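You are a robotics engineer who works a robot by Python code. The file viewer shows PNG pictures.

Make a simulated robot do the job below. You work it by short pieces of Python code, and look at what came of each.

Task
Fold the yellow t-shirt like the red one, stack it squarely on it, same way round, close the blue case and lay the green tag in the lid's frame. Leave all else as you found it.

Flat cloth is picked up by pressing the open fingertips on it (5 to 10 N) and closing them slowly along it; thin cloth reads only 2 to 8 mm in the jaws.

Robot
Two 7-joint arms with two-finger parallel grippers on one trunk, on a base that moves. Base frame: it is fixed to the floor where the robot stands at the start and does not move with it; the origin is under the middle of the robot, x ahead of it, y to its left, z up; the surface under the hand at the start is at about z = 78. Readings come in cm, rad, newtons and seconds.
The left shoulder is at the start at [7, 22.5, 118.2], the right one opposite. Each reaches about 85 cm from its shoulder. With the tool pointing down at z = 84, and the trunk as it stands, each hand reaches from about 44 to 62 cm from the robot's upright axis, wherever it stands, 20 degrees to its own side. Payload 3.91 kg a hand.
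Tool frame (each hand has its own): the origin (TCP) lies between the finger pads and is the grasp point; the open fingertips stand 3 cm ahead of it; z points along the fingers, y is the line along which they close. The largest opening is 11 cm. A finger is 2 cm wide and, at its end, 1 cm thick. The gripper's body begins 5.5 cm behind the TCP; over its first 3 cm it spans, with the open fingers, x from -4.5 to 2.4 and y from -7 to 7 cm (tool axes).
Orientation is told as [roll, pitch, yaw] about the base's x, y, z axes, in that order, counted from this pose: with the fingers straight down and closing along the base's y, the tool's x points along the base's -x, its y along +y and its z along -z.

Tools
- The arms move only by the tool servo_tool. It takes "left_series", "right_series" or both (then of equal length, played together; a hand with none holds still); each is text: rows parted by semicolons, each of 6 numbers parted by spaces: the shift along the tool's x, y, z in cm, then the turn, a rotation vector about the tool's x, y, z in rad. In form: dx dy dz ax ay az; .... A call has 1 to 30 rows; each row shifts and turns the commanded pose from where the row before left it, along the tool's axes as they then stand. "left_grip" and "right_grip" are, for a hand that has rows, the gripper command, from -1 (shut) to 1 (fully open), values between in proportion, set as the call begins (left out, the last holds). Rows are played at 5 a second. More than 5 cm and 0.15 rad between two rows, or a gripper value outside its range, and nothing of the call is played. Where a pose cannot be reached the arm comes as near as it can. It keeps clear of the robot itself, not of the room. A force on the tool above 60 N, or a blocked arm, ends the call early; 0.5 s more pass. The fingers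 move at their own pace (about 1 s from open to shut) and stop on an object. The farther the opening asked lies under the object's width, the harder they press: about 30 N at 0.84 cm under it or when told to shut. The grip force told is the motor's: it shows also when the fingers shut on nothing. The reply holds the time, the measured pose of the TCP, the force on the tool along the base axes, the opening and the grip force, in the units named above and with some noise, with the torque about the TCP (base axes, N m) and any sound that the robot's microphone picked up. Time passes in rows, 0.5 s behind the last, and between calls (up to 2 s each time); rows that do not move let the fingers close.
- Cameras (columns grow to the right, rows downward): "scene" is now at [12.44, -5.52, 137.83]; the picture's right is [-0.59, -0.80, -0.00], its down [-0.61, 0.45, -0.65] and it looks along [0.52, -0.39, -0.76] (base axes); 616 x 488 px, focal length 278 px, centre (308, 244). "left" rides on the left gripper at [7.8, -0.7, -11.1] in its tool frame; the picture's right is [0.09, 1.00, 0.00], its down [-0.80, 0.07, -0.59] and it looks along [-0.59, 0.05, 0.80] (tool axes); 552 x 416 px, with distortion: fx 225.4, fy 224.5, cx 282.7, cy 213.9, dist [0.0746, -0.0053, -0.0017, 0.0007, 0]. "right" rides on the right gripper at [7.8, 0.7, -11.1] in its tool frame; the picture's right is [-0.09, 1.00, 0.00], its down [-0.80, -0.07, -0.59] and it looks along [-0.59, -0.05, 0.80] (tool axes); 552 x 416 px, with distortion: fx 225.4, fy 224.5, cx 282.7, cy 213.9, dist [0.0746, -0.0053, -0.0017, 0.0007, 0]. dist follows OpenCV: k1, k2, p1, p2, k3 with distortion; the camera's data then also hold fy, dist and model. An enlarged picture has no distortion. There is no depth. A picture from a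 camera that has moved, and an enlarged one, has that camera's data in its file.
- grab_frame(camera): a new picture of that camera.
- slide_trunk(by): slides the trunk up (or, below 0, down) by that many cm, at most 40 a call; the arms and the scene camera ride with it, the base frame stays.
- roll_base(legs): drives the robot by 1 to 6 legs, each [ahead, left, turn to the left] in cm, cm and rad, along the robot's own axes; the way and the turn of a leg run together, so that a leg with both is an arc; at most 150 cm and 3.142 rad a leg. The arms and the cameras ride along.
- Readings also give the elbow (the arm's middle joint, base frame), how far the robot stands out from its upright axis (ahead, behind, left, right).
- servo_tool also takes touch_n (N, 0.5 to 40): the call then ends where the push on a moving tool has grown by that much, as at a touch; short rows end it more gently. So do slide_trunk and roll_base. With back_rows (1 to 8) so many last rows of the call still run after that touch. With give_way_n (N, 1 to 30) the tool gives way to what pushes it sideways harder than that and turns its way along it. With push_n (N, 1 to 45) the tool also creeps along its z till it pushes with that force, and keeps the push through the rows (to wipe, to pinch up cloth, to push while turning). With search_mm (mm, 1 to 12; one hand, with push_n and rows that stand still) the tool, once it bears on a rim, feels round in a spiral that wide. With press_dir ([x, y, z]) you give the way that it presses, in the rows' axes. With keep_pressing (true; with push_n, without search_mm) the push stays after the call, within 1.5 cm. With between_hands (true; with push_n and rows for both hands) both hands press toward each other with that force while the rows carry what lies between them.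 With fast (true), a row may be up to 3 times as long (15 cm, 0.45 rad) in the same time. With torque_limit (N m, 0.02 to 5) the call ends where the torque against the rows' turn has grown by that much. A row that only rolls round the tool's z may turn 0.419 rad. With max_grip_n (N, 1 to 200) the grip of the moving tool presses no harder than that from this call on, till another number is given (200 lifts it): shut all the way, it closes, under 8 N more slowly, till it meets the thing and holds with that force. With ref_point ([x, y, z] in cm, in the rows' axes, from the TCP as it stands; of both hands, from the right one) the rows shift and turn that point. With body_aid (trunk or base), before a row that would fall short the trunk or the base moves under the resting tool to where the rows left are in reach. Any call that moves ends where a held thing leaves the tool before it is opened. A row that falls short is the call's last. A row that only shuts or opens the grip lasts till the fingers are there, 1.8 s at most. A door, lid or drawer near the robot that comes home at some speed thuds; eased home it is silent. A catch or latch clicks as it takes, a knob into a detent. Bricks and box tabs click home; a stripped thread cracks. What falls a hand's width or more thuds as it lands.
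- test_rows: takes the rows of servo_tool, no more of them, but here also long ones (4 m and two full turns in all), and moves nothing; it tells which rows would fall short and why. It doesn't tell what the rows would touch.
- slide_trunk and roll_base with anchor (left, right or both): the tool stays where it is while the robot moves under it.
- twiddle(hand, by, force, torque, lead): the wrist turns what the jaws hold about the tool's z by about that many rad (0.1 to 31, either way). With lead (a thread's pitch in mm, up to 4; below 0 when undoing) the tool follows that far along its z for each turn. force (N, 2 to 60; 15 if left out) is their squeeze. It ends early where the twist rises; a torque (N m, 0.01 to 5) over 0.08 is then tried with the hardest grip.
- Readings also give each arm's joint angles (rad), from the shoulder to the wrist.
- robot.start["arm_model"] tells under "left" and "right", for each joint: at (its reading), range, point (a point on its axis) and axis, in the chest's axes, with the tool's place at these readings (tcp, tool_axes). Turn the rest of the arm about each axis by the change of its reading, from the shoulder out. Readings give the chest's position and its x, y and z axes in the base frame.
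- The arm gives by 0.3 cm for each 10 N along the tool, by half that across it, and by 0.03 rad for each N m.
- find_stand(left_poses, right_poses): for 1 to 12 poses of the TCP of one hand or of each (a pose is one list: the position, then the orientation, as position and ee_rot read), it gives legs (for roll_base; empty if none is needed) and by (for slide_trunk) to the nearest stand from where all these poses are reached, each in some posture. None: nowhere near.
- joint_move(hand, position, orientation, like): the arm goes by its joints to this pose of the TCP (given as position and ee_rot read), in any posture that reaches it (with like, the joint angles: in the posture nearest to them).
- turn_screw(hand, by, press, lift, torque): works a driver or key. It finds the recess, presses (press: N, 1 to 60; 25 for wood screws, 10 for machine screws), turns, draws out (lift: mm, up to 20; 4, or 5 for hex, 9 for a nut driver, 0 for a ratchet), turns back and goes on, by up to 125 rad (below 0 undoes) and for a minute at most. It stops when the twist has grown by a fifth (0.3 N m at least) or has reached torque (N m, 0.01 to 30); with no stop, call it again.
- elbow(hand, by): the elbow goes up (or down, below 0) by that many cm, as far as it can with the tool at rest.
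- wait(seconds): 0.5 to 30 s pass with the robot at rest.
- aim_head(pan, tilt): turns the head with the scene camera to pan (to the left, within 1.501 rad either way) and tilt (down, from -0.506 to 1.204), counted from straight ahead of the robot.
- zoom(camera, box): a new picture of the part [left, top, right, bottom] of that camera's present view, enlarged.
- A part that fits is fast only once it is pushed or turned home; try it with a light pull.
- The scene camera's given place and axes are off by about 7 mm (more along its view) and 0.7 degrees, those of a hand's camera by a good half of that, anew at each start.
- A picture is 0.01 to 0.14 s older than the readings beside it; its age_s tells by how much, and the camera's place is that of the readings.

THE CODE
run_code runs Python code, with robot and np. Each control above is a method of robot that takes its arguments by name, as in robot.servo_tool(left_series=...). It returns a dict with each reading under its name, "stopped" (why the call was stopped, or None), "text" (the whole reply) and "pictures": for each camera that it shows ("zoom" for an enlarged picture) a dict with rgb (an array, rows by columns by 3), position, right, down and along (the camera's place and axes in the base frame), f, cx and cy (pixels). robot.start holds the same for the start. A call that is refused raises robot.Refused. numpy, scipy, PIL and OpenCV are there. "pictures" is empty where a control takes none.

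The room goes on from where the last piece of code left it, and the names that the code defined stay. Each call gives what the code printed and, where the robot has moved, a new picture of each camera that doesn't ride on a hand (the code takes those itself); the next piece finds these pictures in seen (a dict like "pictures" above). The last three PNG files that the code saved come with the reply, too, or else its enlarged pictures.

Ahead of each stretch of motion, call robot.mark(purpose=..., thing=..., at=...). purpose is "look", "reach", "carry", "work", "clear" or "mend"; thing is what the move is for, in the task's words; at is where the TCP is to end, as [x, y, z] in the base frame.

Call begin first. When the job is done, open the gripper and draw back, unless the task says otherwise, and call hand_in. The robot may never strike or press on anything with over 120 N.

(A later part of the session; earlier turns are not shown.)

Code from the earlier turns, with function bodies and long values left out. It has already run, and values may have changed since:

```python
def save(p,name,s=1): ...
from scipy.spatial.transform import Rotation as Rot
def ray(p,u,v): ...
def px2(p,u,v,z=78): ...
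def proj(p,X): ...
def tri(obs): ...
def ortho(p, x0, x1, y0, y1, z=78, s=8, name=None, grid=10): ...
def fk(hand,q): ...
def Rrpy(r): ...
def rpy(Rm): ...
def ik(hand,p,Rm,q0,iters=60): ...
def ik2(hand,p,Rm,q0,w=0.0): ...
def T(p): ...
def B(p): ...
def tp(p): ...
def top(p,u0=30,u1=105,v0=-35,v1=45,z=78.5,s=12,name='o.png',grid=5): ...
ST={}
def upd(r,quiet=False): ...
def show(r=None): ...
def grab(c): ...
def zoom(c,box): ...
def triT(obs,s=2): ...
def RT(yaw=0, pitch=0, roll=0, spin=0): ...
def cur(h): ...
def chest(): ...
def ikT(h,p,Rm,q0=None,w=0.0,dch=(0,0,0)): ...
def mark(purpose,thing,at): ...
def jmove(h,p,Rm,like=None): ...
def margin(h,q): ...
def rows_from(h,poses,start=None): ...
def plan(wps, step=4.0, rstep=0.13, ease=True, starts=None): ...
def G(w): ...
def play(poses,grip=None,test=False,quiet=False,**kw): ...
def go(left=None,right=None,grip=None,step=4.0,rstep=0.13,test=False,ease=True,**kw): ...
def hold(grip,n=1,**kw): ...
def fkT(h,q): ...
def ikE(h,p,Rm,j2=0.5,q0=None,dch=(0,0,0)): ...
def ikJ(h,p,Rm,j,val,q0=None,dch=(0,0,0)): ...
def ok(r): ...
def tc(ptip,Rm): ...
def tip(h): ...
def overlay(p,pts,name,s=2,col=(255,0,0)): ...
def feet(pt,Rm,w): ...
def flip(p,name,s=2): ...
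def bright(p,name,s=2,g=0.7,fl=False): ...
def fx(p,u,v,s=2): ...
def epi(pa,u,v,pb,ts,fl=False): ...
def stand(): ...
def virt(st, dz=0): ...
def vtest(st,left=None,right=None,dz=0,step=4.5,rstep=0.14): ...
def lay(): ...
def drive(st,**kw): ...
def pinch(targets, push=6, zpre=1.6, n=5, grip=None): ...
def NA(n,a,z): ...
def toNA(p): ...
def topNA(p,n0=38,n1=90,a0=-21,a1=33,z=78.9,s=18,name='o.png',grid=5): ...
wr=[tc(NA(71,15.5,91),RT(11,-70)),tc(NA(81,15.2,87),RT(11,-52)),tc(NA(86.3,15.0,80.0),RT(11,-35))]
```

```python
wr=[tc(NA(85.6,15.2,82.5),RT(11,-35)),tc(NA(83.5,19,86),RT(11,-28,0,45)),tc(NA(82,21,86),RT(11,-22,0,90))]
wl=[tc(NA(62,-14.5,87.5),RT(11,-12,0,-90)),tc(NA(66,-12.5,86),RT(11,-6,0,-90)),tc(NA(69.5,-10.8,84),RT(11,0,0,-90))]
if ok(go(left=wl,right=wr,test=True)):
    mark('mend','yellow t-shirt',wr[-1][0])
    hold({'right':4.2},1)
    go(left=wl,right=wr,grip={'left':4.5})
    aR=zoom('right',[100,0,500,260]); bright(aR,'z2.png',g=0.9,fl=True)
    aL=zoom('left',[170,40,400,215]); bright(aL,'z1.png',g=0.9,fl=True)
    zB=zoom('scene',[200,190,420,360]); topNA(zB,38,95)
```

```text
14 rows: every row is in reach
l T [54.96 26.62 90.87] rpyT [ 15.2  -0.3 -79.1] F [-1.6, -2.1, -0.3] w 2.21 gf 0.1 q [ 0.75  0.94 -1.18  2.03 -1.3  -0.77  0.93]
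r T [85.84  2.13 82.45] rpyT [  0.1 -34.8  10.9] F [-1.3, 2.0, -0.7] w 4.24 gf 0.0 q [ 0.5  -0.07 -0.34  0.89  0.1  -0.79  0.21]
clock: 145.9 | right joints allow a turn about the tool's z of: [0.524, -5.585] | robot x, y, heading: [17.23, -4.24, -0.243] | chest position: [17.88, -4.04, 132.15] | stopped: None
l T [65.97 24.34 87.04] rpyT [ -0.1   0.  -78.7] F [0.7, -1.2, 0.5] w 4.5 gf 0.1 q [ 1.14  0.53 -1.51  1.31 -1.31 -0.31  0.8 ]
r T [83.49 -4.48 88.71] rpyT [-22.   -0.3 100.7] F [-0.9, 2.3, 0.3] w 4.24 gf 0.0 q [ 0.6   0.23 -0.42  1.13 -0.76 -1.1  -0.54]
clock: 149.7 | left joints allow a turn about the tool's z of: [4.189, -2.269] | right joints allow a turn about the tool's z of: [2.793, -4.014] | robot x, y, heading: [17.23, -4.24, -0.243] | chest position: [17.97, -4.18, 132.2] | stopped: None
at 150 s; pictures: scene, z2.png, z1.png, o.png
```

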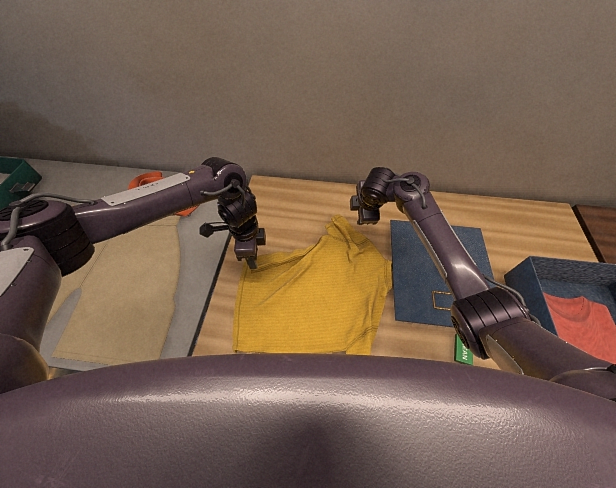

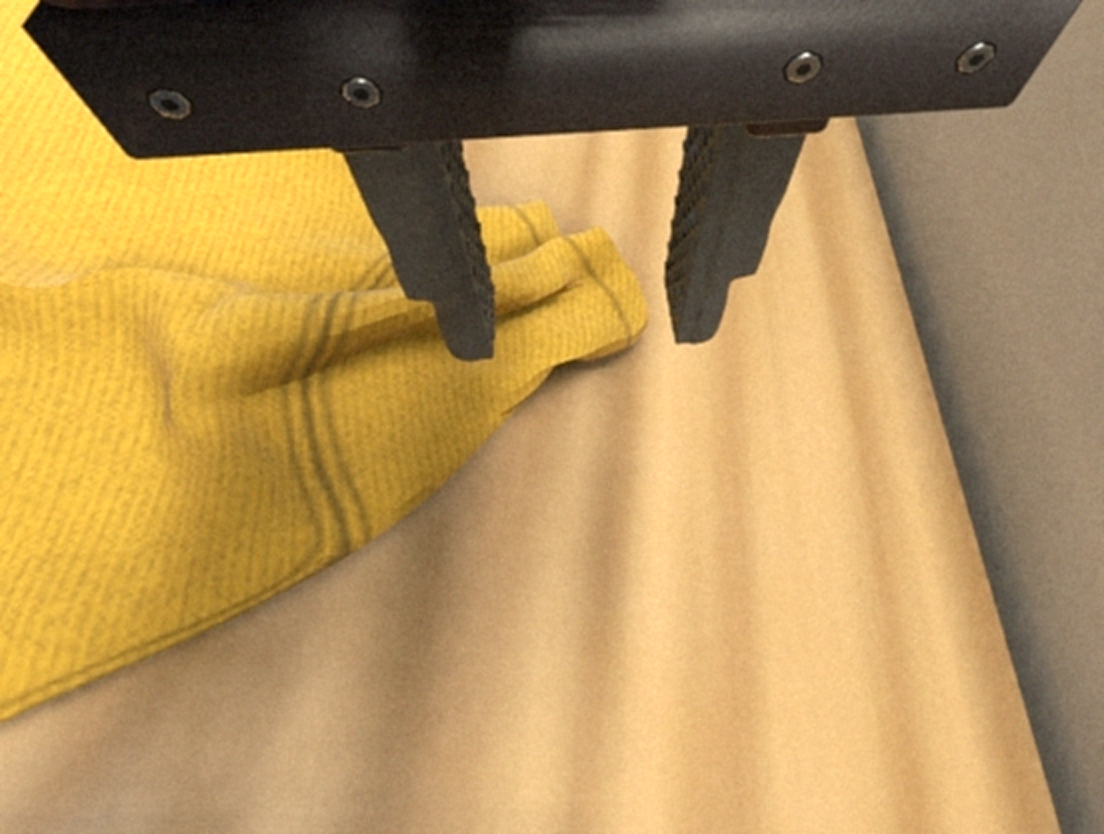

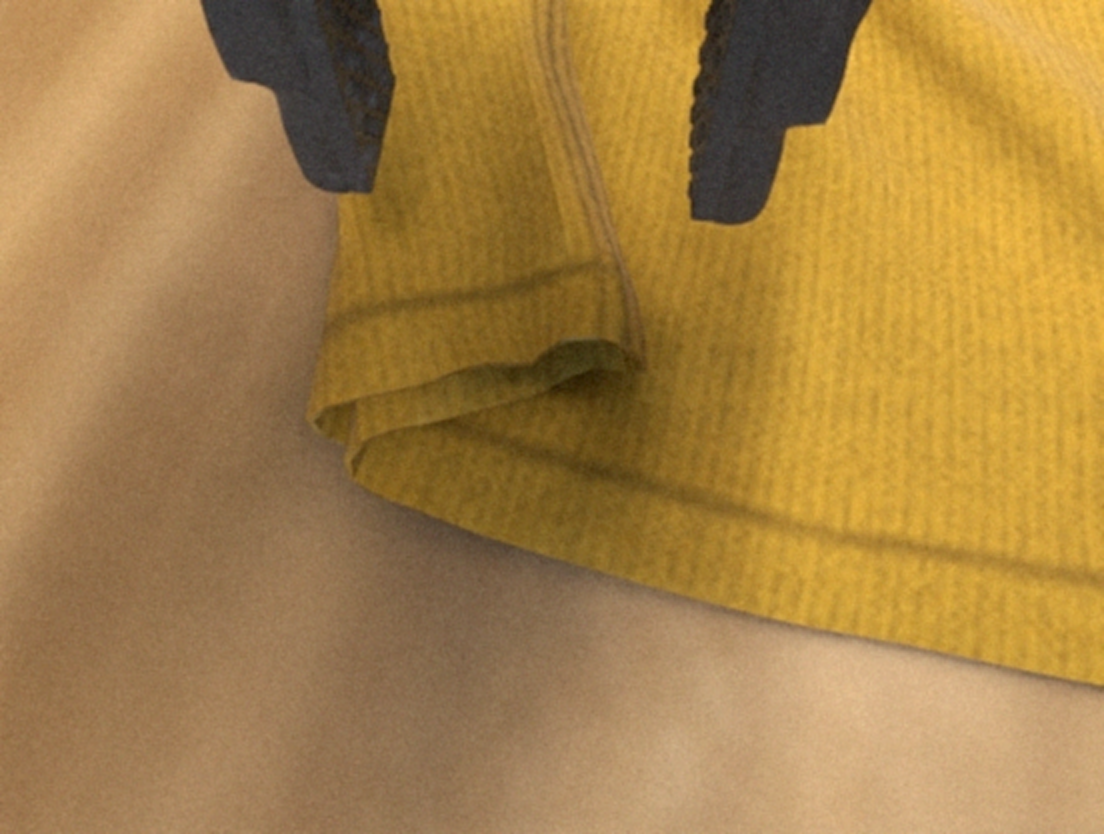

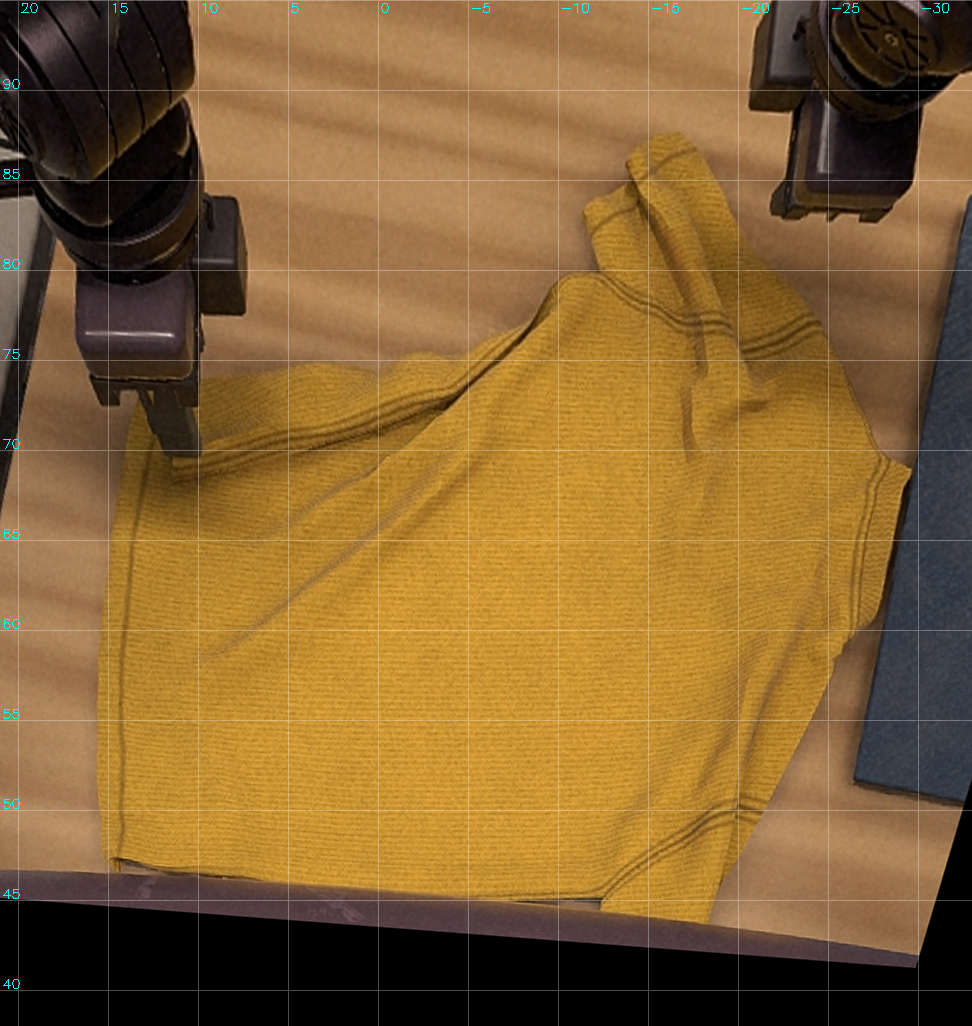

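```python
def topNA2(p,n0,n1,a0,a1,z=78.9,s=45,name='o.png',grid=2): return topNA(p,n0,n1,a0,a1,z,s,name,grid)
topNA2(aL,62,78,-18,-2,79.1,50,'o.png'); topNA2(aR,72,92,8,28,78.9,45,'o2.png')
gR=NA(86.6,16.6,78.3); RgR=RT(32,0,0,90); gL=NA(69.3,-10.2,79.0); RgL=RT(20,0,0,-90)
for st,dz in (([21,2.5,7.2],-7),([20,2.5,7.2],-9),([21,0,10],-5),([19,-1,12],-8),([17.6,2.25,7.2],-12)):
    vtest(st,left=[tc(gL+[0,0,4],RgL),tc(gL,RgL),tc(NA(70,-14,81),RT(11,-30,0,-90)),tc(NA(69,-14,80),RT(11,-42,0,-90))],right=[tc(gR+[0,0,4],RgR),tc(gR,RgR),tc(NA(74,18,91),RT(11,-35,0,90)),tc(NA(60,18,80.5),RT(0,-42,0,90))],dz=dz)
```

```text
[21, 2.5, 7.2] 17 17 every row is in reach
[20, 2.5, 7.2] 17 17 every row is in reach
[21, 0, 10] 17 17 every row is in reach
[19, -1, 12] 17 17 every row is in reach
[17.6, 2.25, 7.2] 17 17 right hand would fall short: row 6 (row 6: the arm is stretched; short by 1.9 cm and 0.0 rad; another posture of the arm reaches the last pose; with body_aid the robot looks for a place from which the rows are in reach)
at 150 s; pictures: scene, o.png, o2.png
```

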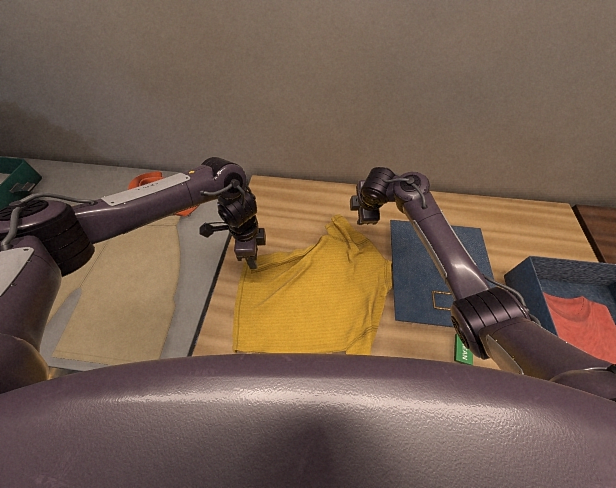

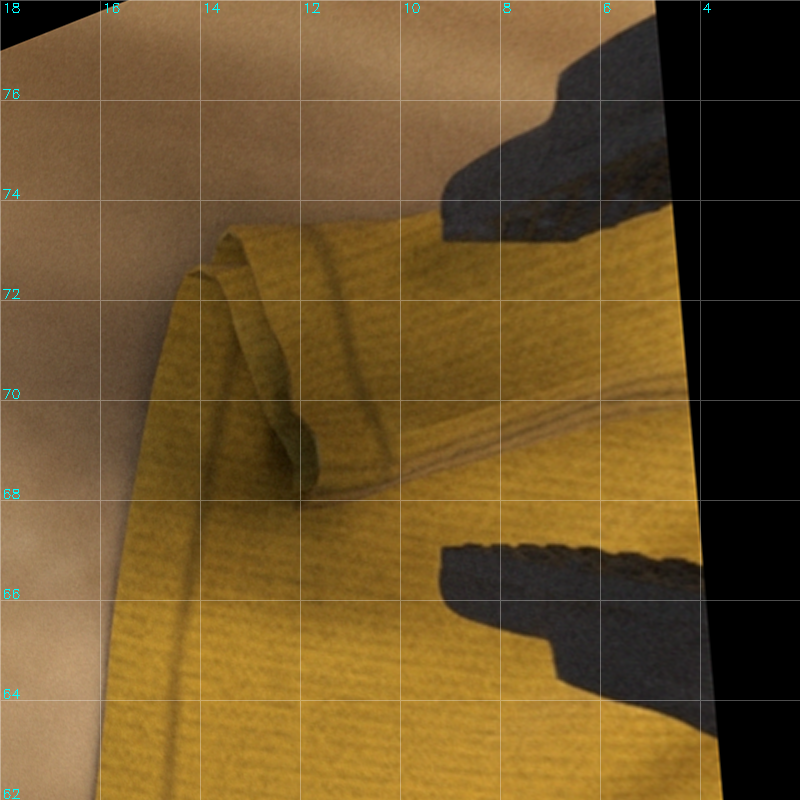

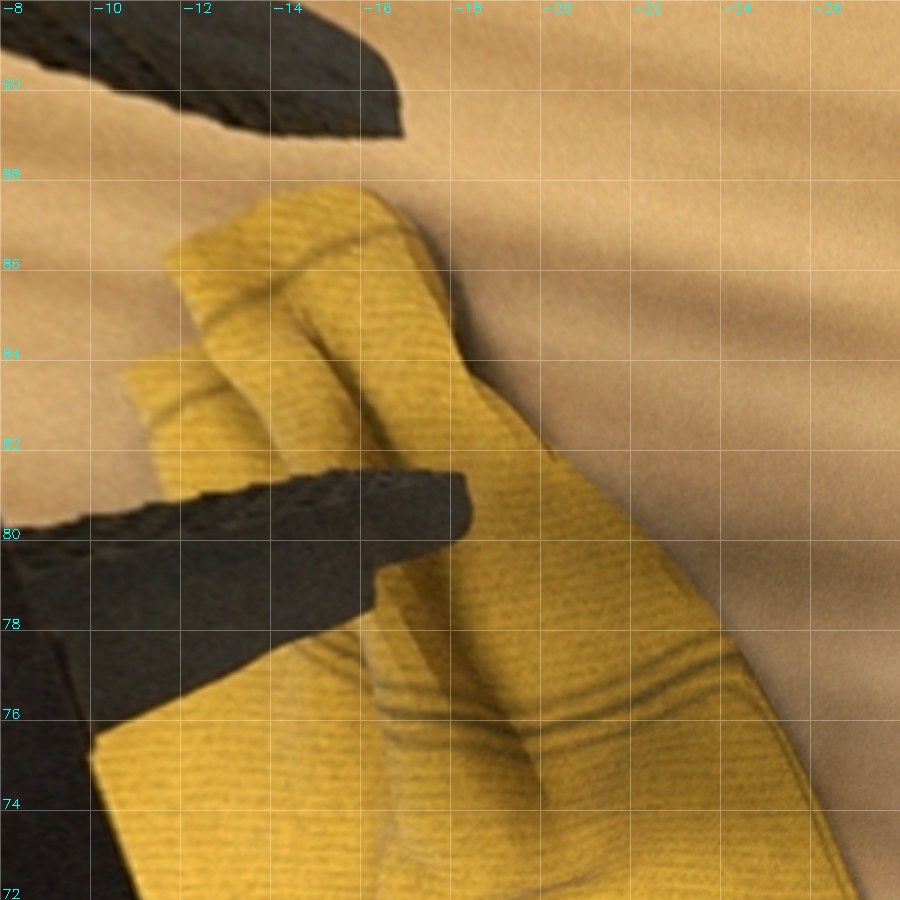

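```python
gR=NA(86.5,16.2,78.3)
def foldtest(st,dz): return vtest(st,left=[tc(gL+[0,0,4],RgL),tc(gL,RgL),tc(NA(70,-14,81),RT(11,-30,0,-90)),tc(NA(69,-14,80),RT(11,-42,0,-90))],right=[tc(gR+[0,0,4],RgR),tc(gR-[0,0,.4],RgR),tc(NA(74,18,91),RT(11,-35,0,90)),tc(NA(60,18,80.5),RT(0,-42,0,90))],dz=dz)
for st,dz in (([21,1,14],0),([21.5,2,18],0),([21,3,22],0),([20,3,22],0),([19,3,25],0)):
    foldtest(st,dz)
```

```text
[21, 1, 14] 17 17 every row is in reach
[21.5, 2, 18] 16 16 every row is in reach
[21, 3, 22] 19 19 every row is in reach
[20, 3, 22] 19 19 every row is in reach
[19, 3, 25] 21 21 every row is in reach
at 150 s; pictures: scene
```

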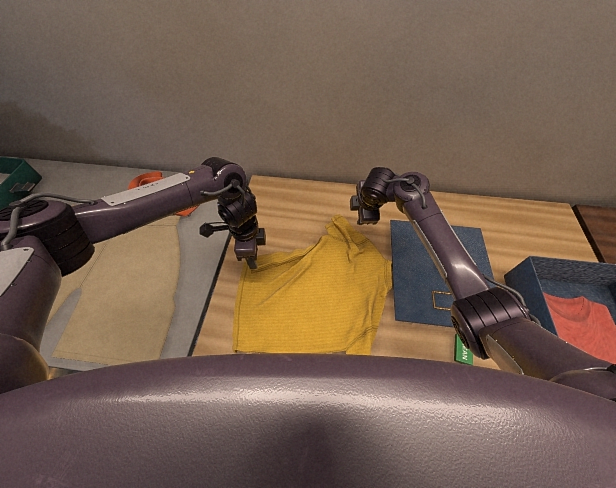

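```python
mark('mend','yellow t-shirt',gR+[0,0,7])
drive([21.2,1,14.5])
gL=NA(69.4,-10.4,78.95); RgL=RT(22,0,0,-90)
wl=[tc(gL+[0,0,3.2],RgL)]; wr=[tc(gR+[0,0,4],RgR)]
if ok(go(left=wl,right=wr,test=True)):
    go(left=wl,right=wr,grip={'left':4.4,'right':4.4})
    aR=zoom('right',[150,60,420,250]); overlay(aR,feet(gR+[0,0,0.5],RgR,4.4),'z2.png')
    aL=zoom('left',[150,60,420,250]); overlay(aL,feet(gL,RgL,4.4),'z1.png')
```

```text
l T [66.39 29.09 86.98] rpyT [ -0.1   0.  -71.3] F [-0.5, -0.8, 0.2] w 4.5 gf 0.1 q [ 1.14  0.53 -1.51  1.31 -1.31 -0.31  0.8 ]
r T [87.42  2.78 88.7 ] rpyT [-22.   -0.3 108.1] F [-0.9, 0.7, -0.1] w 4.24 gf 0.1 q [ 0.59  0.23 -0.42  1.13 -0.76 -1.1  -0.54]
clock: 151.3 | robot x, y, heading: [19.73, -6.13, -0.119] | chest position: [20.9, -6.59, 132.19] | stopped: None
stand [20.61  1.38 14.28]
5 rows: every row is in reach
l T [65.84 24.02 85.13] rpyT [  0.    0.1 -68. ] F [0.2, -1.5, 0.5] w 4.5 gf 0.0 q [ 1.09  0.43 -1.52  1.29 -1.29 -0.38  0.93]
r T [88.15  1.36 85.26] rpyT [ -0.1   0.  122. ] F [0.1, 0.7, 1.6] w 4.24 gf 0.0 q [ 1.    0.04 -0.33  0.3  -0.79 -1.15 -0.98]
clock: 152.9 | left joints allow a turn about the tool's z of: [4.363, -2.269] | right joints allow a turn about the tool's z of: [5.585, -1.92] | robot x, y, heading: [19.73, -6.13, -0.119] | chest position: [20.83, -6.61, 132.2] | stopped: None
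at 153 s; pictures: scene, z2.png, z1.png
```

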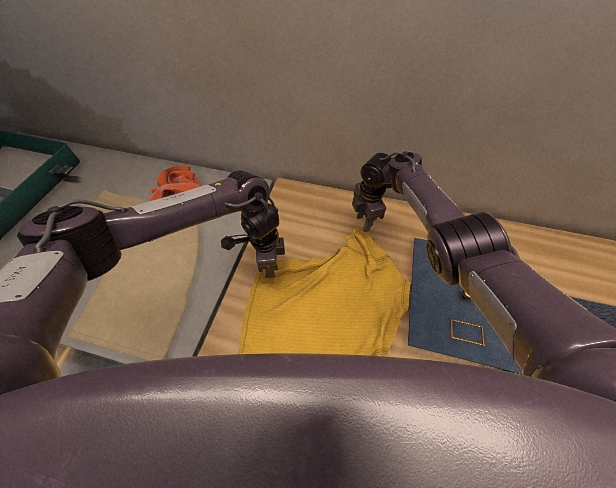

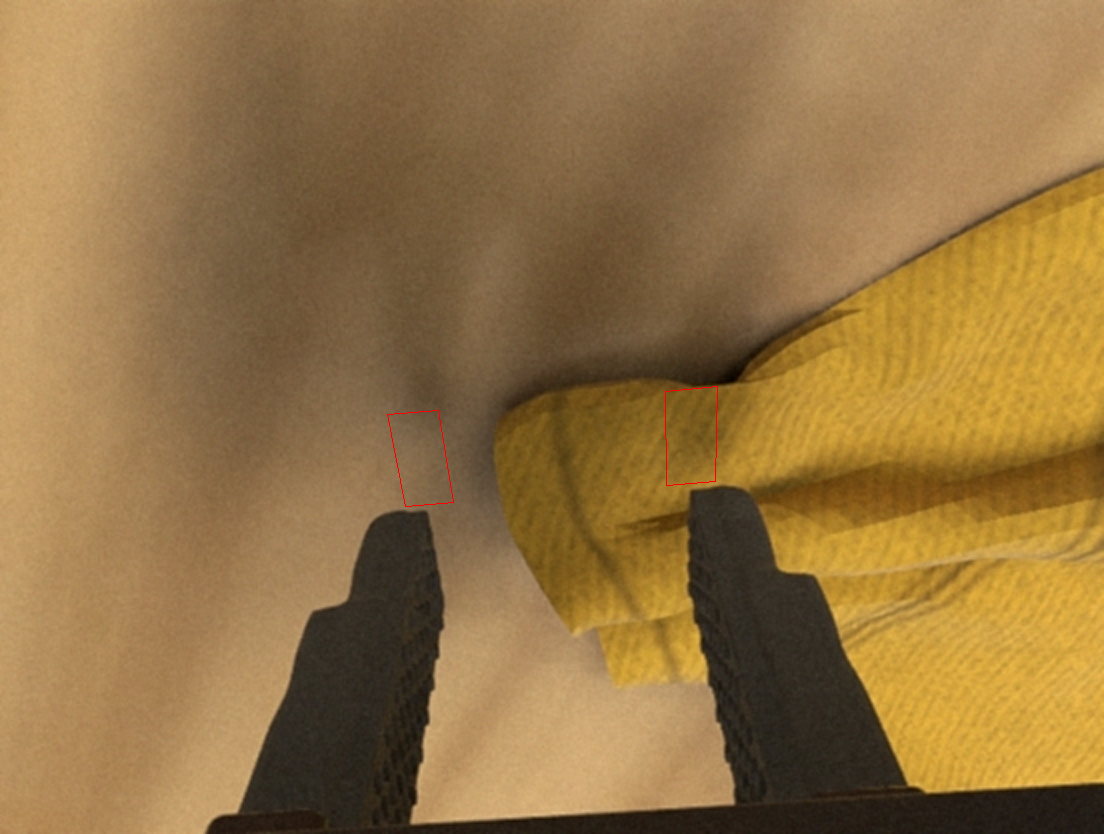

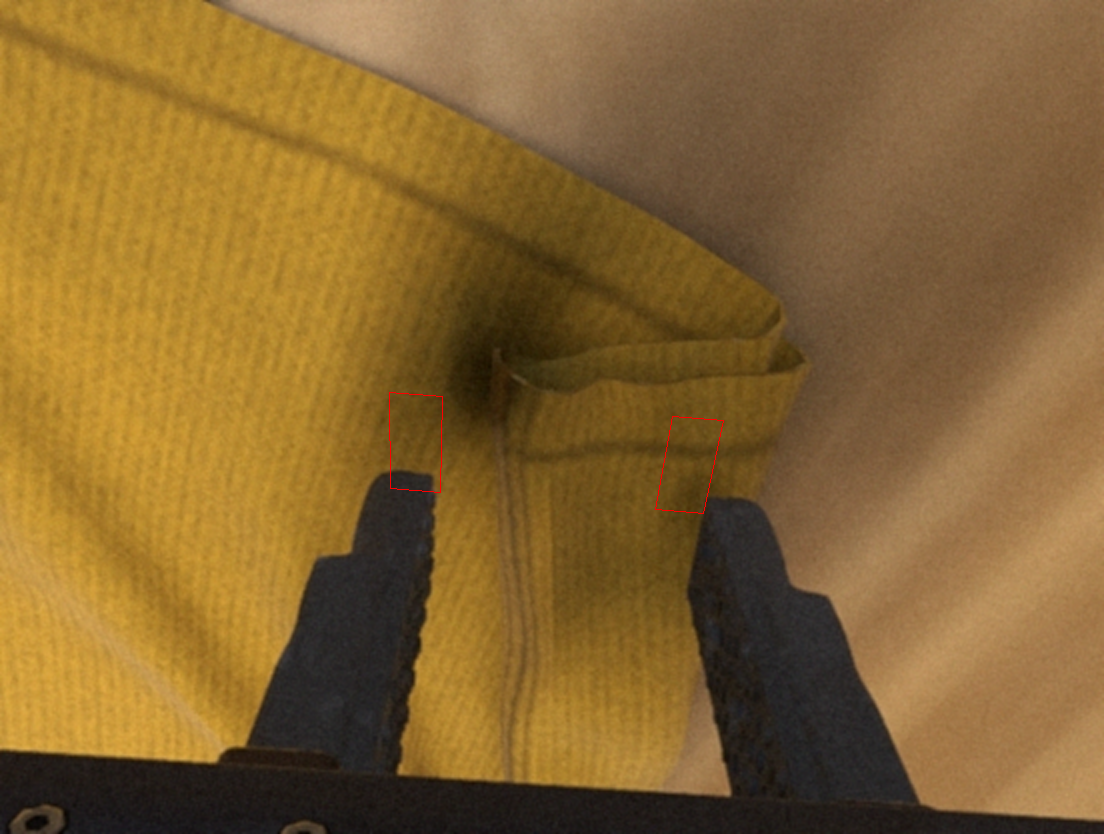

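```python
gR=NA(86.2,15.8,78.3); gL=NA(69.0,-10.6,78.85)
r=go(left=[tc(gL,RgL)],right=[tc(gR-[0,0,0.2],RgR)],step=1,test=True)
if not ok(r):
    for ln in (8,14,20):
        Rx=RgR@Rot.from_euler('y',np.radians(ln)).as_matrix(); print(ln,Rx[:,2]); go(right=[tc(gR-[0,0,0.2],Rx)],step=1,test=True)
        Rx=RgR@Rot.from_euler('y',np.radians(-ln)).as_matrix(); print(-ln,Rx[:,2]); go(right=[tc(gR-[0,0,0.2],Rx)],step=1,test=True)
```

```text
6 rows: every row is in reach
at 153 s; pictures: scene
```

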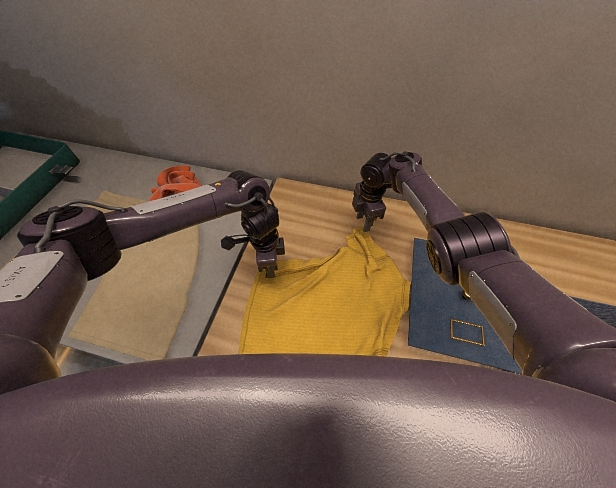

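```python
mark('mend','yellow t-shirt',gR+[0,0,3])
go(left=[tc(gL,RgL)],right=[tc(gR+[0,0,0.45],RgR)],step=1.2)
upd(robot.servo_tool(right_series='0 0 0 0 0 0; 0 0 0 0 0 0',push_n=5),True); print(tip('right'),ST['right_wrist_force'],tip('left'),ST['chest position'])
hold({'right':0},5,push_n=5,max_grip_n=30)
hold({'left':0},1,max_grip_n=30)
aR=zoom('right',[150,90,420,280]); bright(aR,'z2.png',g=0.9)
aL=zoom('left',[150,90,420,280]); bright(aL,'z1.png',g=0.9)
```

```text
l T [65.54 24.17 81.89] rpyT [  0.   0. -68.] F [0.2, -0.9, 0.7] w 4.5 gf 0.0 q [ 1.05  0.41 -1.55  1.22 -1.21 -0.38  0.87]
r T [87.66  1.73 81.65] rpyT [  0.   0. 122.] F [-0.2, 1.2, 1.1] w 4.24 gf 0.0 q [ 0.97 -0.02 -0.25  0.21 -0.47 -1.12 -1.28]
clock: 154.4 | left joints allow a turn about the tool's z of: [4.363, -5.061] | right joints allow a turn about the tool's z of: [5.236, -1.745] | robot x, y, heading: [19.73, -6.13, -0.119] | chest position: [20.85, -6.58, 132.28] | stopped: None
[87.67  1.76 78.52] [-0.6, 0.2, 1.9] [65.54 24.16 78.9 ] [20.85, -6.57, 132.28]
l T [65.53 24.17 81.91] rpyT [  0.   0. -68.] F [0.2, -0.9, 0.7] w 4.5 gf 0.0 q [ 1.05  0.41 -1.55  1.22 -1.21 -0.38  0.87]
r T [87.71  1.78 81.45] rpyT [  0.3   0.  122. ] F [-1.1, 1.5, 4.5] w 0.34 gf 30.5 q [ 0.99 -0.03 -0.23  0.16 -0.4  -1.11 -1.35]
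clock: 157.2 | right joints allow a turn about the tool's z of: [5.061, -1.571] | robot x, y, heading: [19.73, -6.13, -0.119] | chest position: [20.81, -6.55, 132.28] | stopped: None
l T [65.57 24.13 81.91] rpyT [ -0.1   0.  -68. ] F [0.6, -1.0, 0.4] w 0.31 gf 30.6 q [ 1.05  0.4  -1.55  1.22 -1.21 -0.38  0.87]
r T [87.71  1.78 81.45] rpyT [  0.3   0.  122. ] F [-1.1, 1.6, 4.5] w 0.34 gf 30.4 q [ 0.99 -0.03 -0.23  0.16 -0.4  -1.11 -1.35]
clock: 158.4 | left joints allow a turn about the tool's z of: [4.363, -5.061] | robot x, y, heading: [19.73, -6.13, -0.119] | chest position: [20.81, -6.56, 132.28] | stopped: None
at 158 s; pictures: scene, z2.png, z1.png
```

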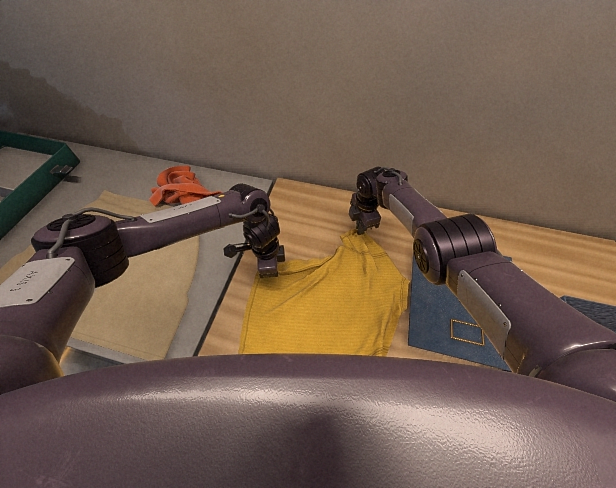

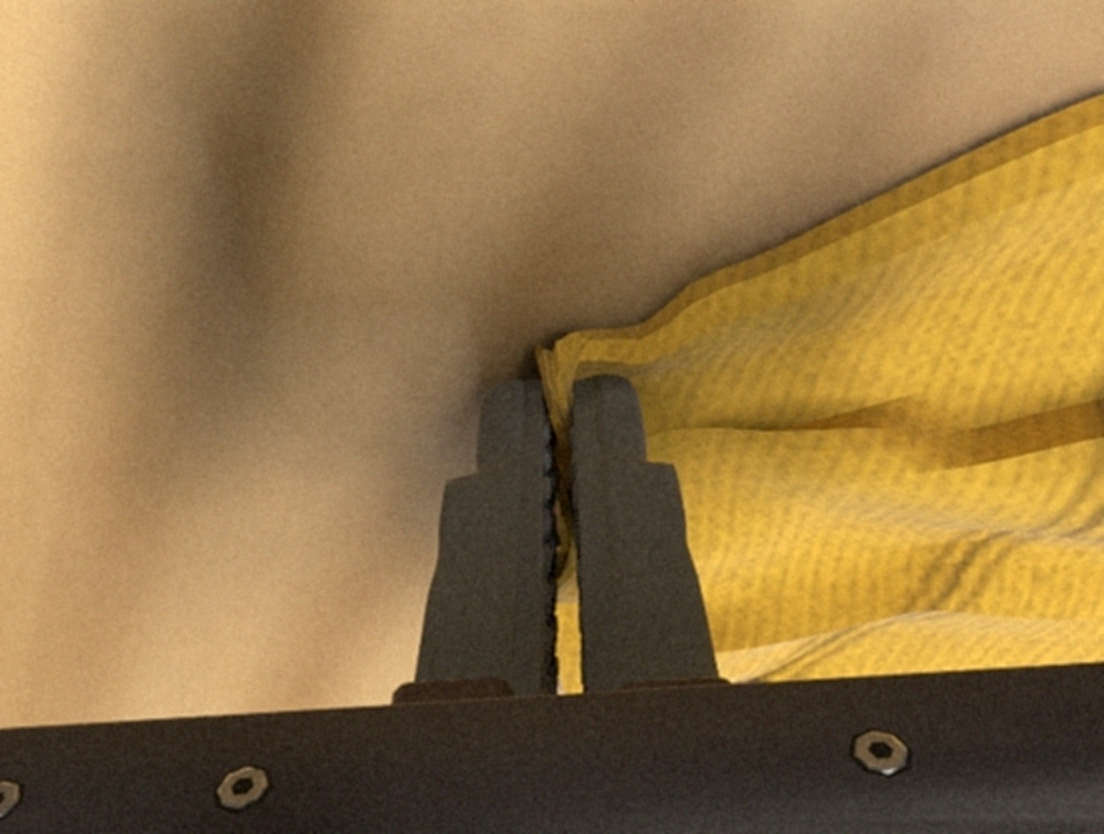

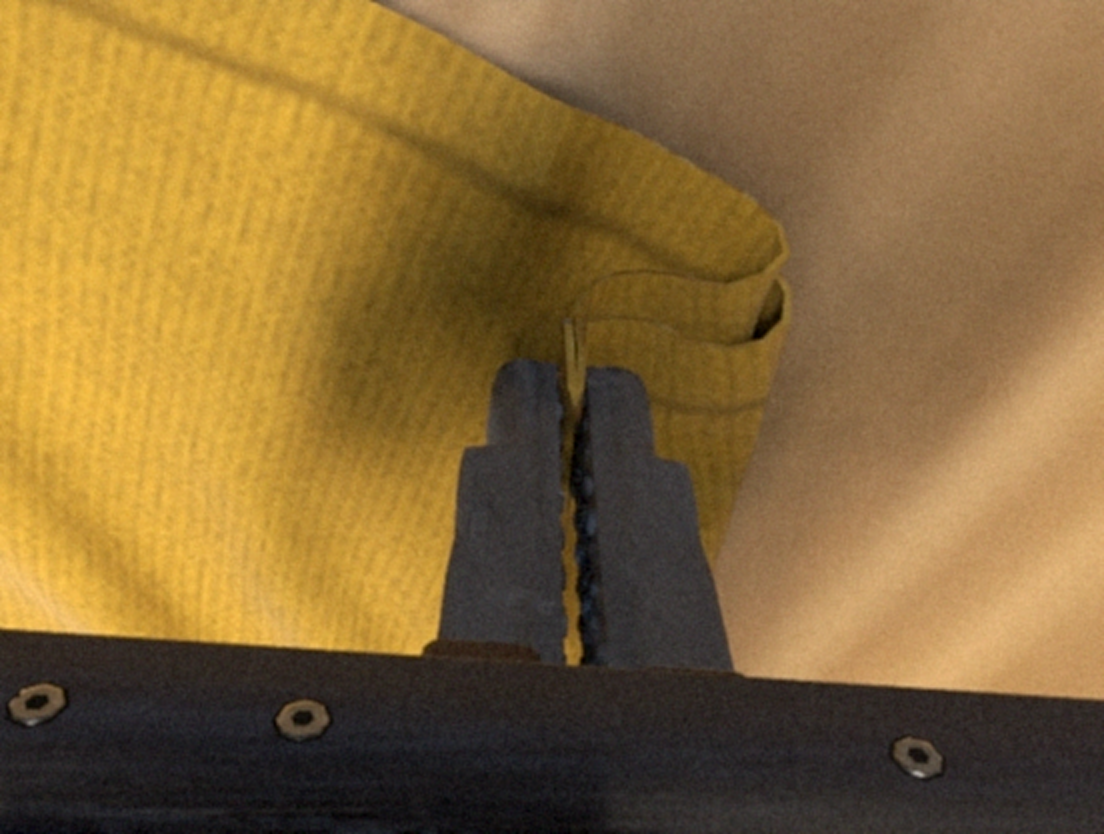

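```python
wl=[tc(NA(72,-12.8,82.2),RT(16,-8,0,-90)),tc(NA(76.6,-14.2,80.8),RT(11,-12,0,-90))]
wr=[tc(NA(85.8,16.6,80.3),RT(32,-8,0,90)),tc(NA(85.4,17.8,81.5),RT(30,-16,0,90))]
if ok(go(left=wl,right=wr,step=1.6,test=True)):
    mark('work','yellow t-shirt',wr[-1][0])
    go(left=wl,right=wr,step=1.6)
    zB=zoom('scene',[215,195,435,365]); bright(zB,'z1.png',g=0.9); topNA(zB,38,95)
```

```text
7 rows: every row is in reach
l T [71.66 29.13 83.73] rpyT [ 12.2   0.1 -78.9] F [-1.1, -3.5, -0.3] w 0.31 gf 29.6 q [ 1.11  0.48 -1.59  1.22 -1.01 -0.41  0.55]
r T [86.23 -0.99 84.35] rpyT [-16.2  -0.1 120.3] F [-0.2, 1.1, -0.5] w 0.34 gf 30.0 q [ 0.55  0.2  -0.26  1.02 -0.79 -1.09 -0.89]
clock: 160.3 | left joints allow a turn about the tool's z of: [4.189, -4.887] | right joints allow a turn about the tool's z of: [2.618, -3.84] | robot x, y, heading: [19.73, -6.13, -0.119] | chest position: [20.83, -6.61, 132.22] | stopped: None
at 160 s; pictures: scene, z1.png, o.png
```

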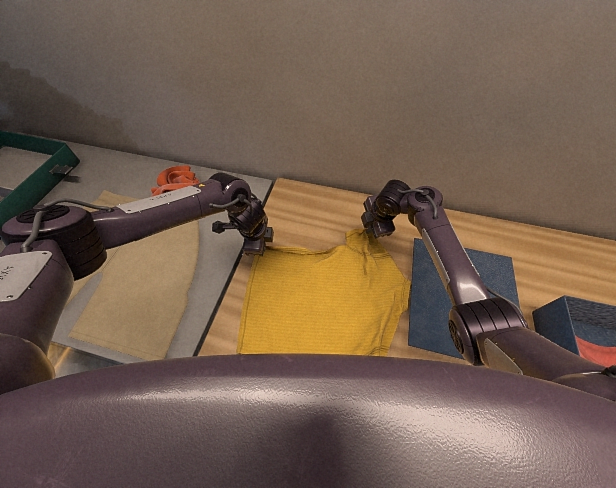

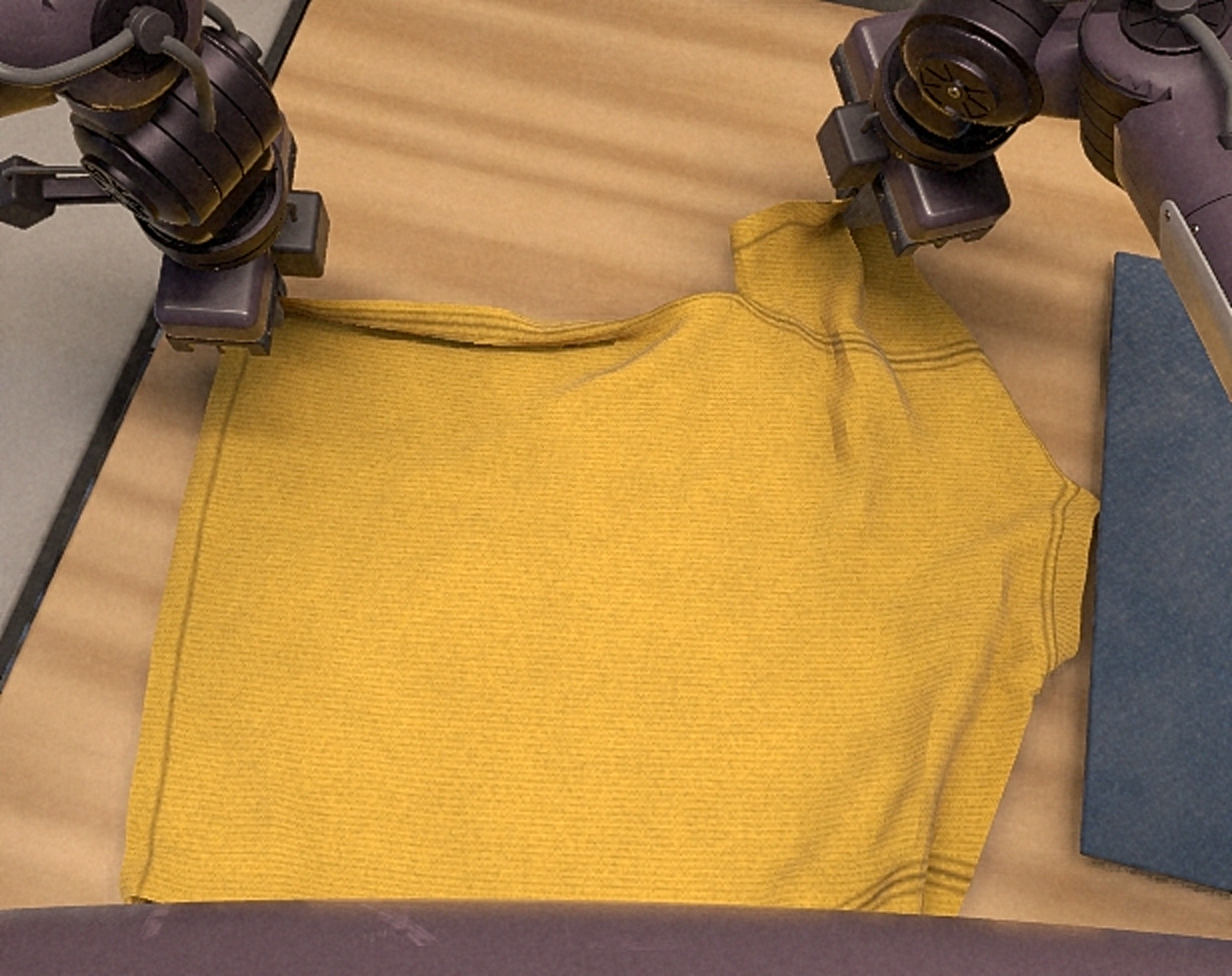

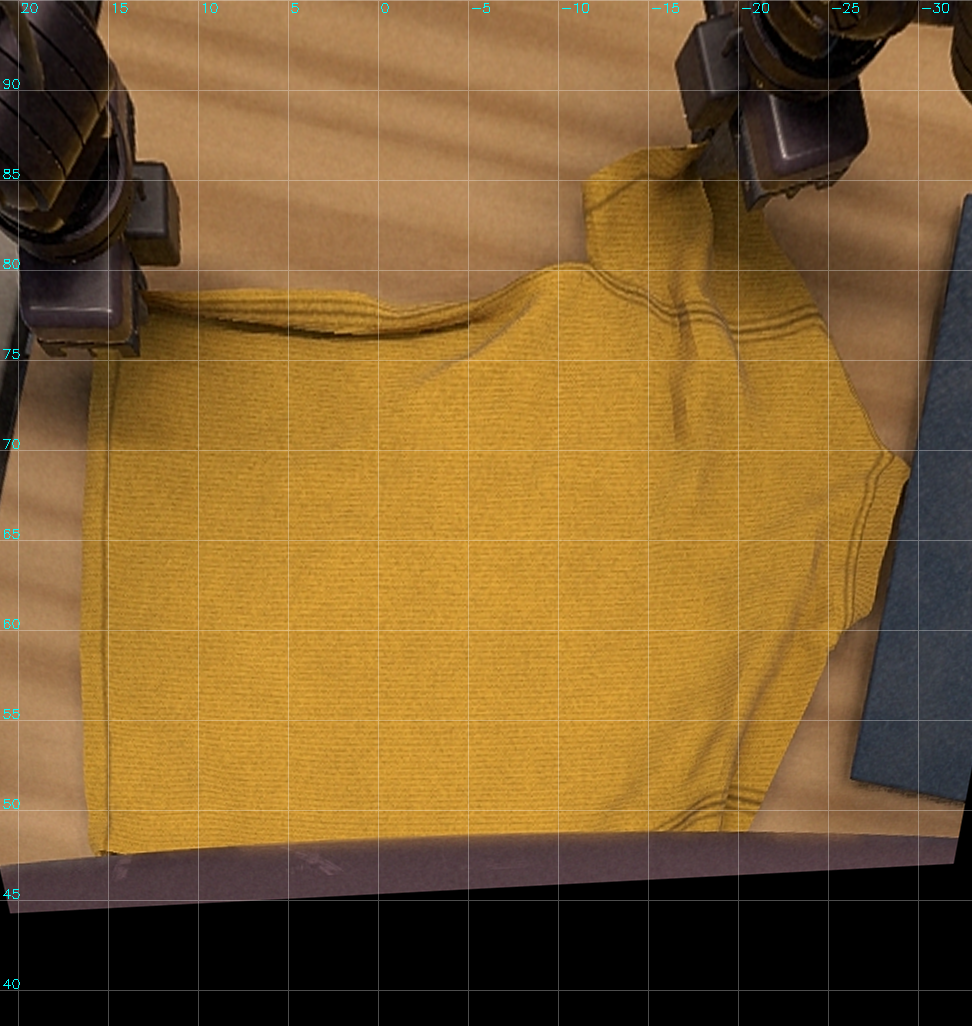

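```python
wl=[tc(NA(75.3,-14.3,82.0),RT(11,-20,0,-90)),tc(NA(73.2,-14.3,82.5),RT(11,-30,0,-90)),tc(NA(71.2,-14.3,81.6),RT(11,-39,0,-90)),tc(NA(70.2,-14.3,79.9),RT(11,-43,0,-90))]
wr=[tc(NA(81.3,18.0,88.0),RT(23,-25,0,90)),tc(NA(73.3,18.2,90.8),RT(12,-35,0,90)),tc(NA(65.0,18.2,87.0),RT(2,-42,0,90)),tc(NA(61.7,18.2,80.8),RT(-4,-44,0,90))]
if ok(go(left=wl,right=wr,step=2.2,test=True)):
    mark('work','yellow t-shirt',wr[-1][0])
    go(left=wl,right=wr,step=2.2)
    zB=zoom('scene',[215,195,435,365]); bright(zB,'z1.png',g=0.9); topNA(zB,38,95)
```

```text
17 rows: every row is in reach
l T [63.77 27.65 82.06] rpyT [ 43.1  -0.1 -79. ] F [-1.4, -3.2, -0.9] w 0.31 gf 30.2 q [ 1.03  0.75 -2.06  1.73  0.13 -0.9   0.2 ]
r T [61.94 -5.27 82.97] rpyT [-43.9   0.   86. ] F [-2.9, 1.0, -1.2] w 0.31 gf 30.0 q [ 0.61  0.7  -1.94  1.84  1.14 -1.25 -0.51]
clock: 164.3 | left joints allow a turn about the tool's z of: [3.84, -4.712] | right joints allow a turn about the tool's z of: [4.712, -5.411] | robot x, y, heading: [19.73, -6.13, -0.119] | chest position: [20.61, -6.55, 132.19] | stopped: None
at 164 s; pictures: scene, z1.png, o.png
```

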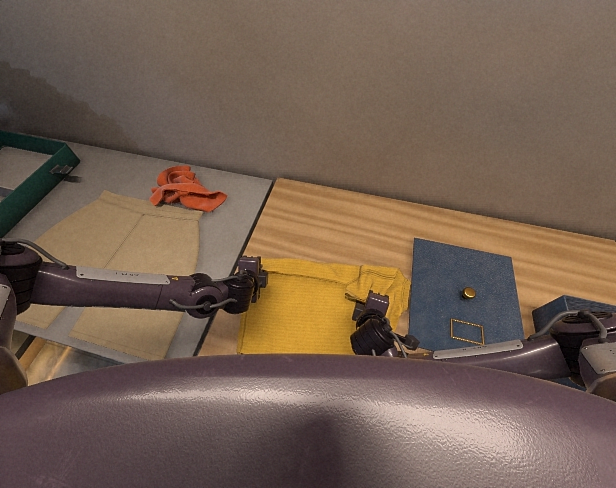

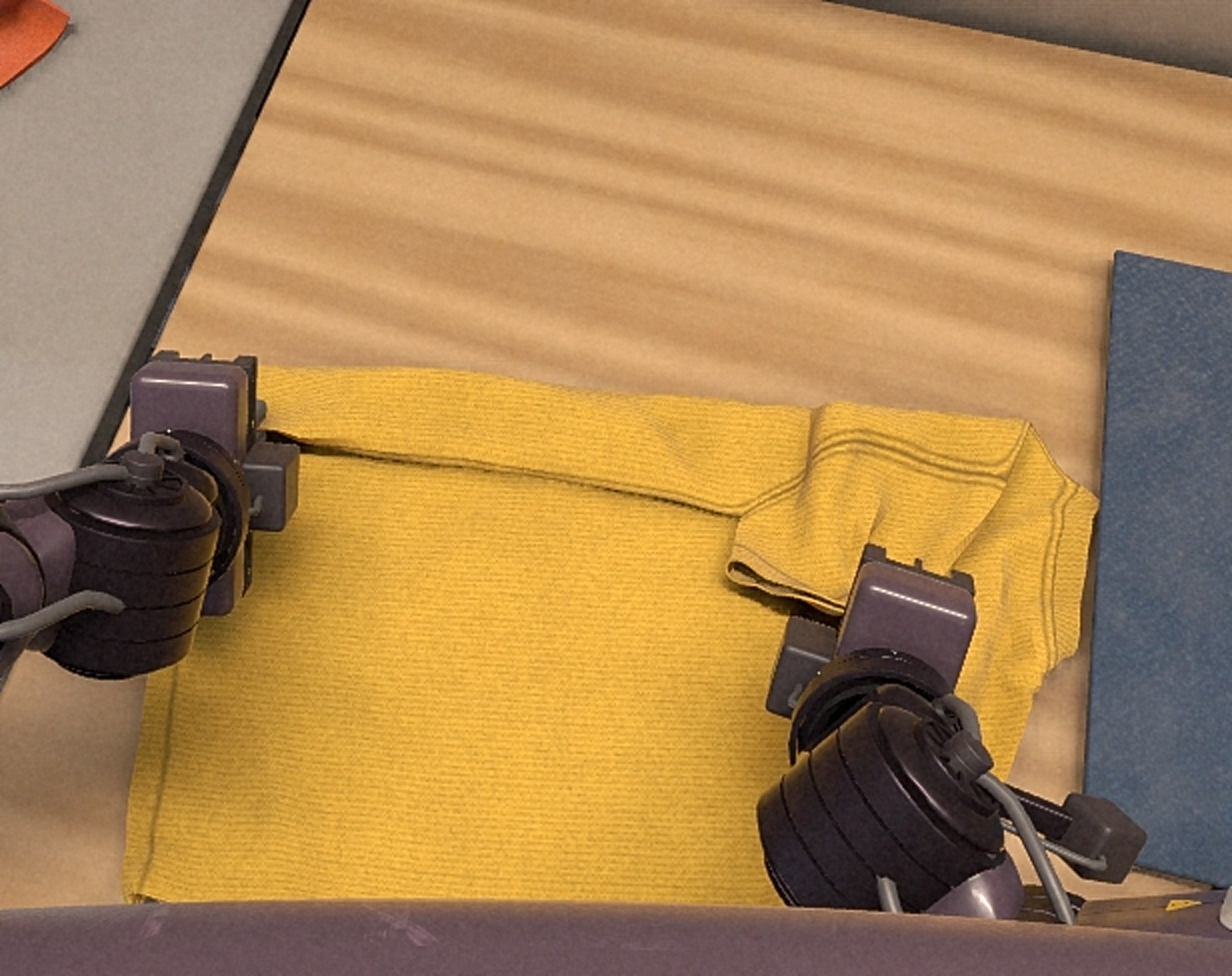

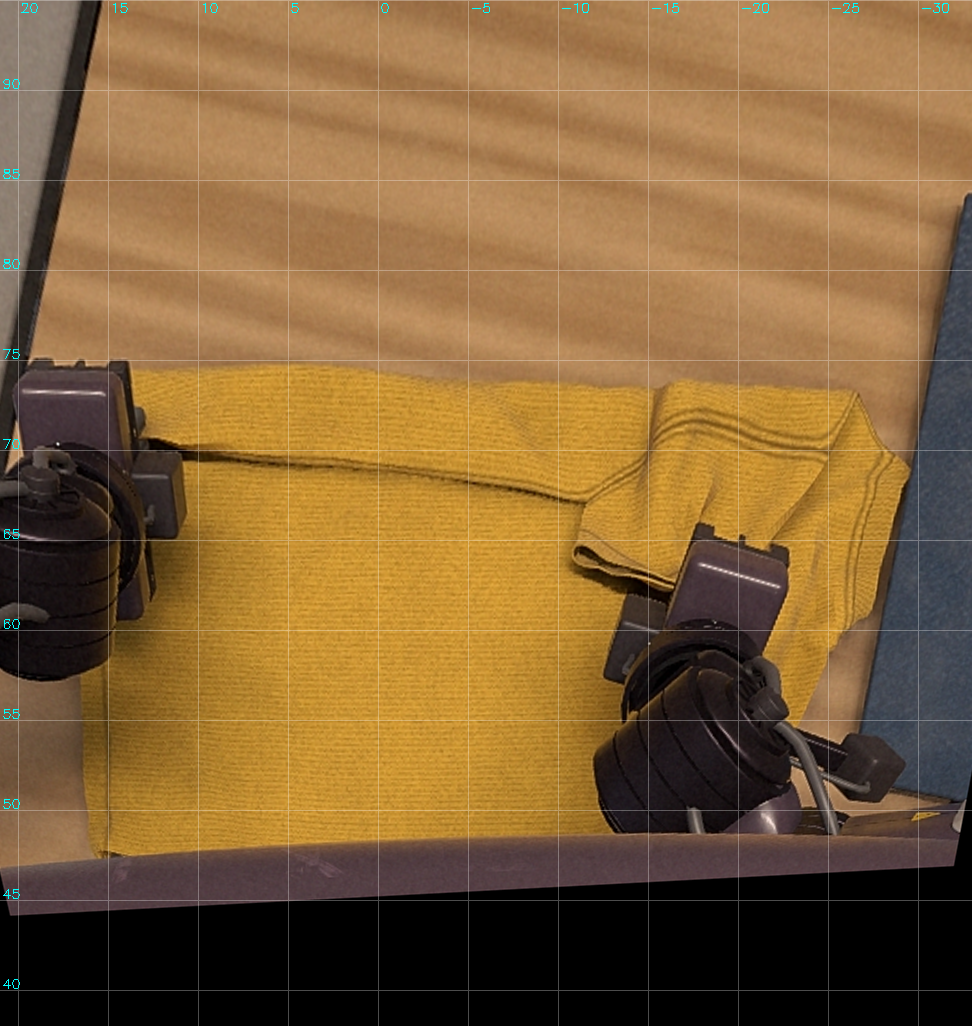

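```python
wl=[tc(NA(66.5,-14.3,80.6),RT(11,-43,0,-90)),tc(NA(63.5,-14.5,84),RT(11,-33,0,-90)),tc(NA(62,-14.5,87),RT(11,-12,0,-90))]
wr=[tc(NA(59.0,18.4,81.5),RT(-4,-44,0,90)),tc(NA(57.5,20,84.5),RT(2,-33,0,90)),tc(NA(59,23,87),RT(11,-14,0,90))]
if ok(go(left=wl,right=wr,step=2.5,test=True)):
    mark('work','yellow t-shirt',NA(67,-14.3,82))
    go(left=[tc(NA(69.1,-14.3,79.8),RT(11,-43,0,-90))],quiet=True)
    mark('clear','yellow t-shirt',wr[-1][0])
    hold({'left':2.2,'right':2.6},1)
    go(left=wl,right=wr,step=2.5)
    mark('reach','yellow t-shirt',NA(45,21,90))
    drive([6.5,-1.5,11.5])
    zB=zoom('scene',[205,175,425,345]); bright(zB,'z1.png',g=0.9); topNA(zB,33,80)
```

```text
8 rows: every row is in reach
l T [62.91 27.43 82.08] rpyT [ 42.9  -0.1 -79. ] F [-2.5, -3.8, -0.2] w 2.21 gf 0.0 q [ 1.03  0.76 -2.07  1.75  0.15 -0.91  0.19]
r T [62.   -5.28 83.  ] rpyT [-43.8   0.   85.5] F [-1.7, 1.3, -1.6] w 2.63 gf 0.2 q [ 0.61  0.7  -1.94  1.84  1.14 -1.26 -0.51]
clock: 165.9 | left joints allow a turn about the tool's z of: [3.84, -4.712] | right joints allow a turn about the tool's z of: [4.712, -5.411] | robot x, y, heading: [19.73, -6.13, -0.119] | chest position: [20.61, -6.55, 132.19] | stopped: None
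l T [57.34 26.46 89.79] rpyT [ 12.1  -0.1 -79.3] F [-0.8, -1.2, 1.3] w 2.21 gf 0.1 q [ 1.05  0.81 -1.52  1.92 -1.22 -0.62  0.92]
r T [ 61.76 -10.88  89.79] rpyT [-14.3   0.  101.4] F [-1.6, 1.5, 1.0] w 2.63 gf 0.1 q [ 0.32  0.98 -0.78  2.11 -1.32 -0.86  0.75]
clock: 169.2 | left joints allow a turn about the tool's z of: [4.189, -2.094] | right joints allow a turn about the tool's z of: [2.269, -3.84] | robot x, y, heading: [19.73, -6.13, -0.119] | chest position: [20.61, -6.62, 132.2] | stopped: None
l T [44.88 21.72 89.78] rpyT [ 12.1  -0.1 -82.2] F [-0.8, -2.1, 0.5] w 2.21 gf 0.1 q [ 1.05  0.81 -1.52  1.92 -1.22 -0.62  0.91]
r T [ 47.46 -15.8   89.82] rpyT [-14.3   0.   98.5] F [-0.7, 0.1, 0.2] w 2.63 gf 0.0 q [ 0.32  0.98 -0.78  2.11 -1.32 -0.86  0.75]
clock: 171.1 | robot x, y, heading: [6.65, -4.06, -0.162] | chest position: [6.75, -4.38, 132.2] | stopped: None
stand [ 7.67 -1.39 11.82]
at 171 s; pictures: scene, z1.png, o.png
```

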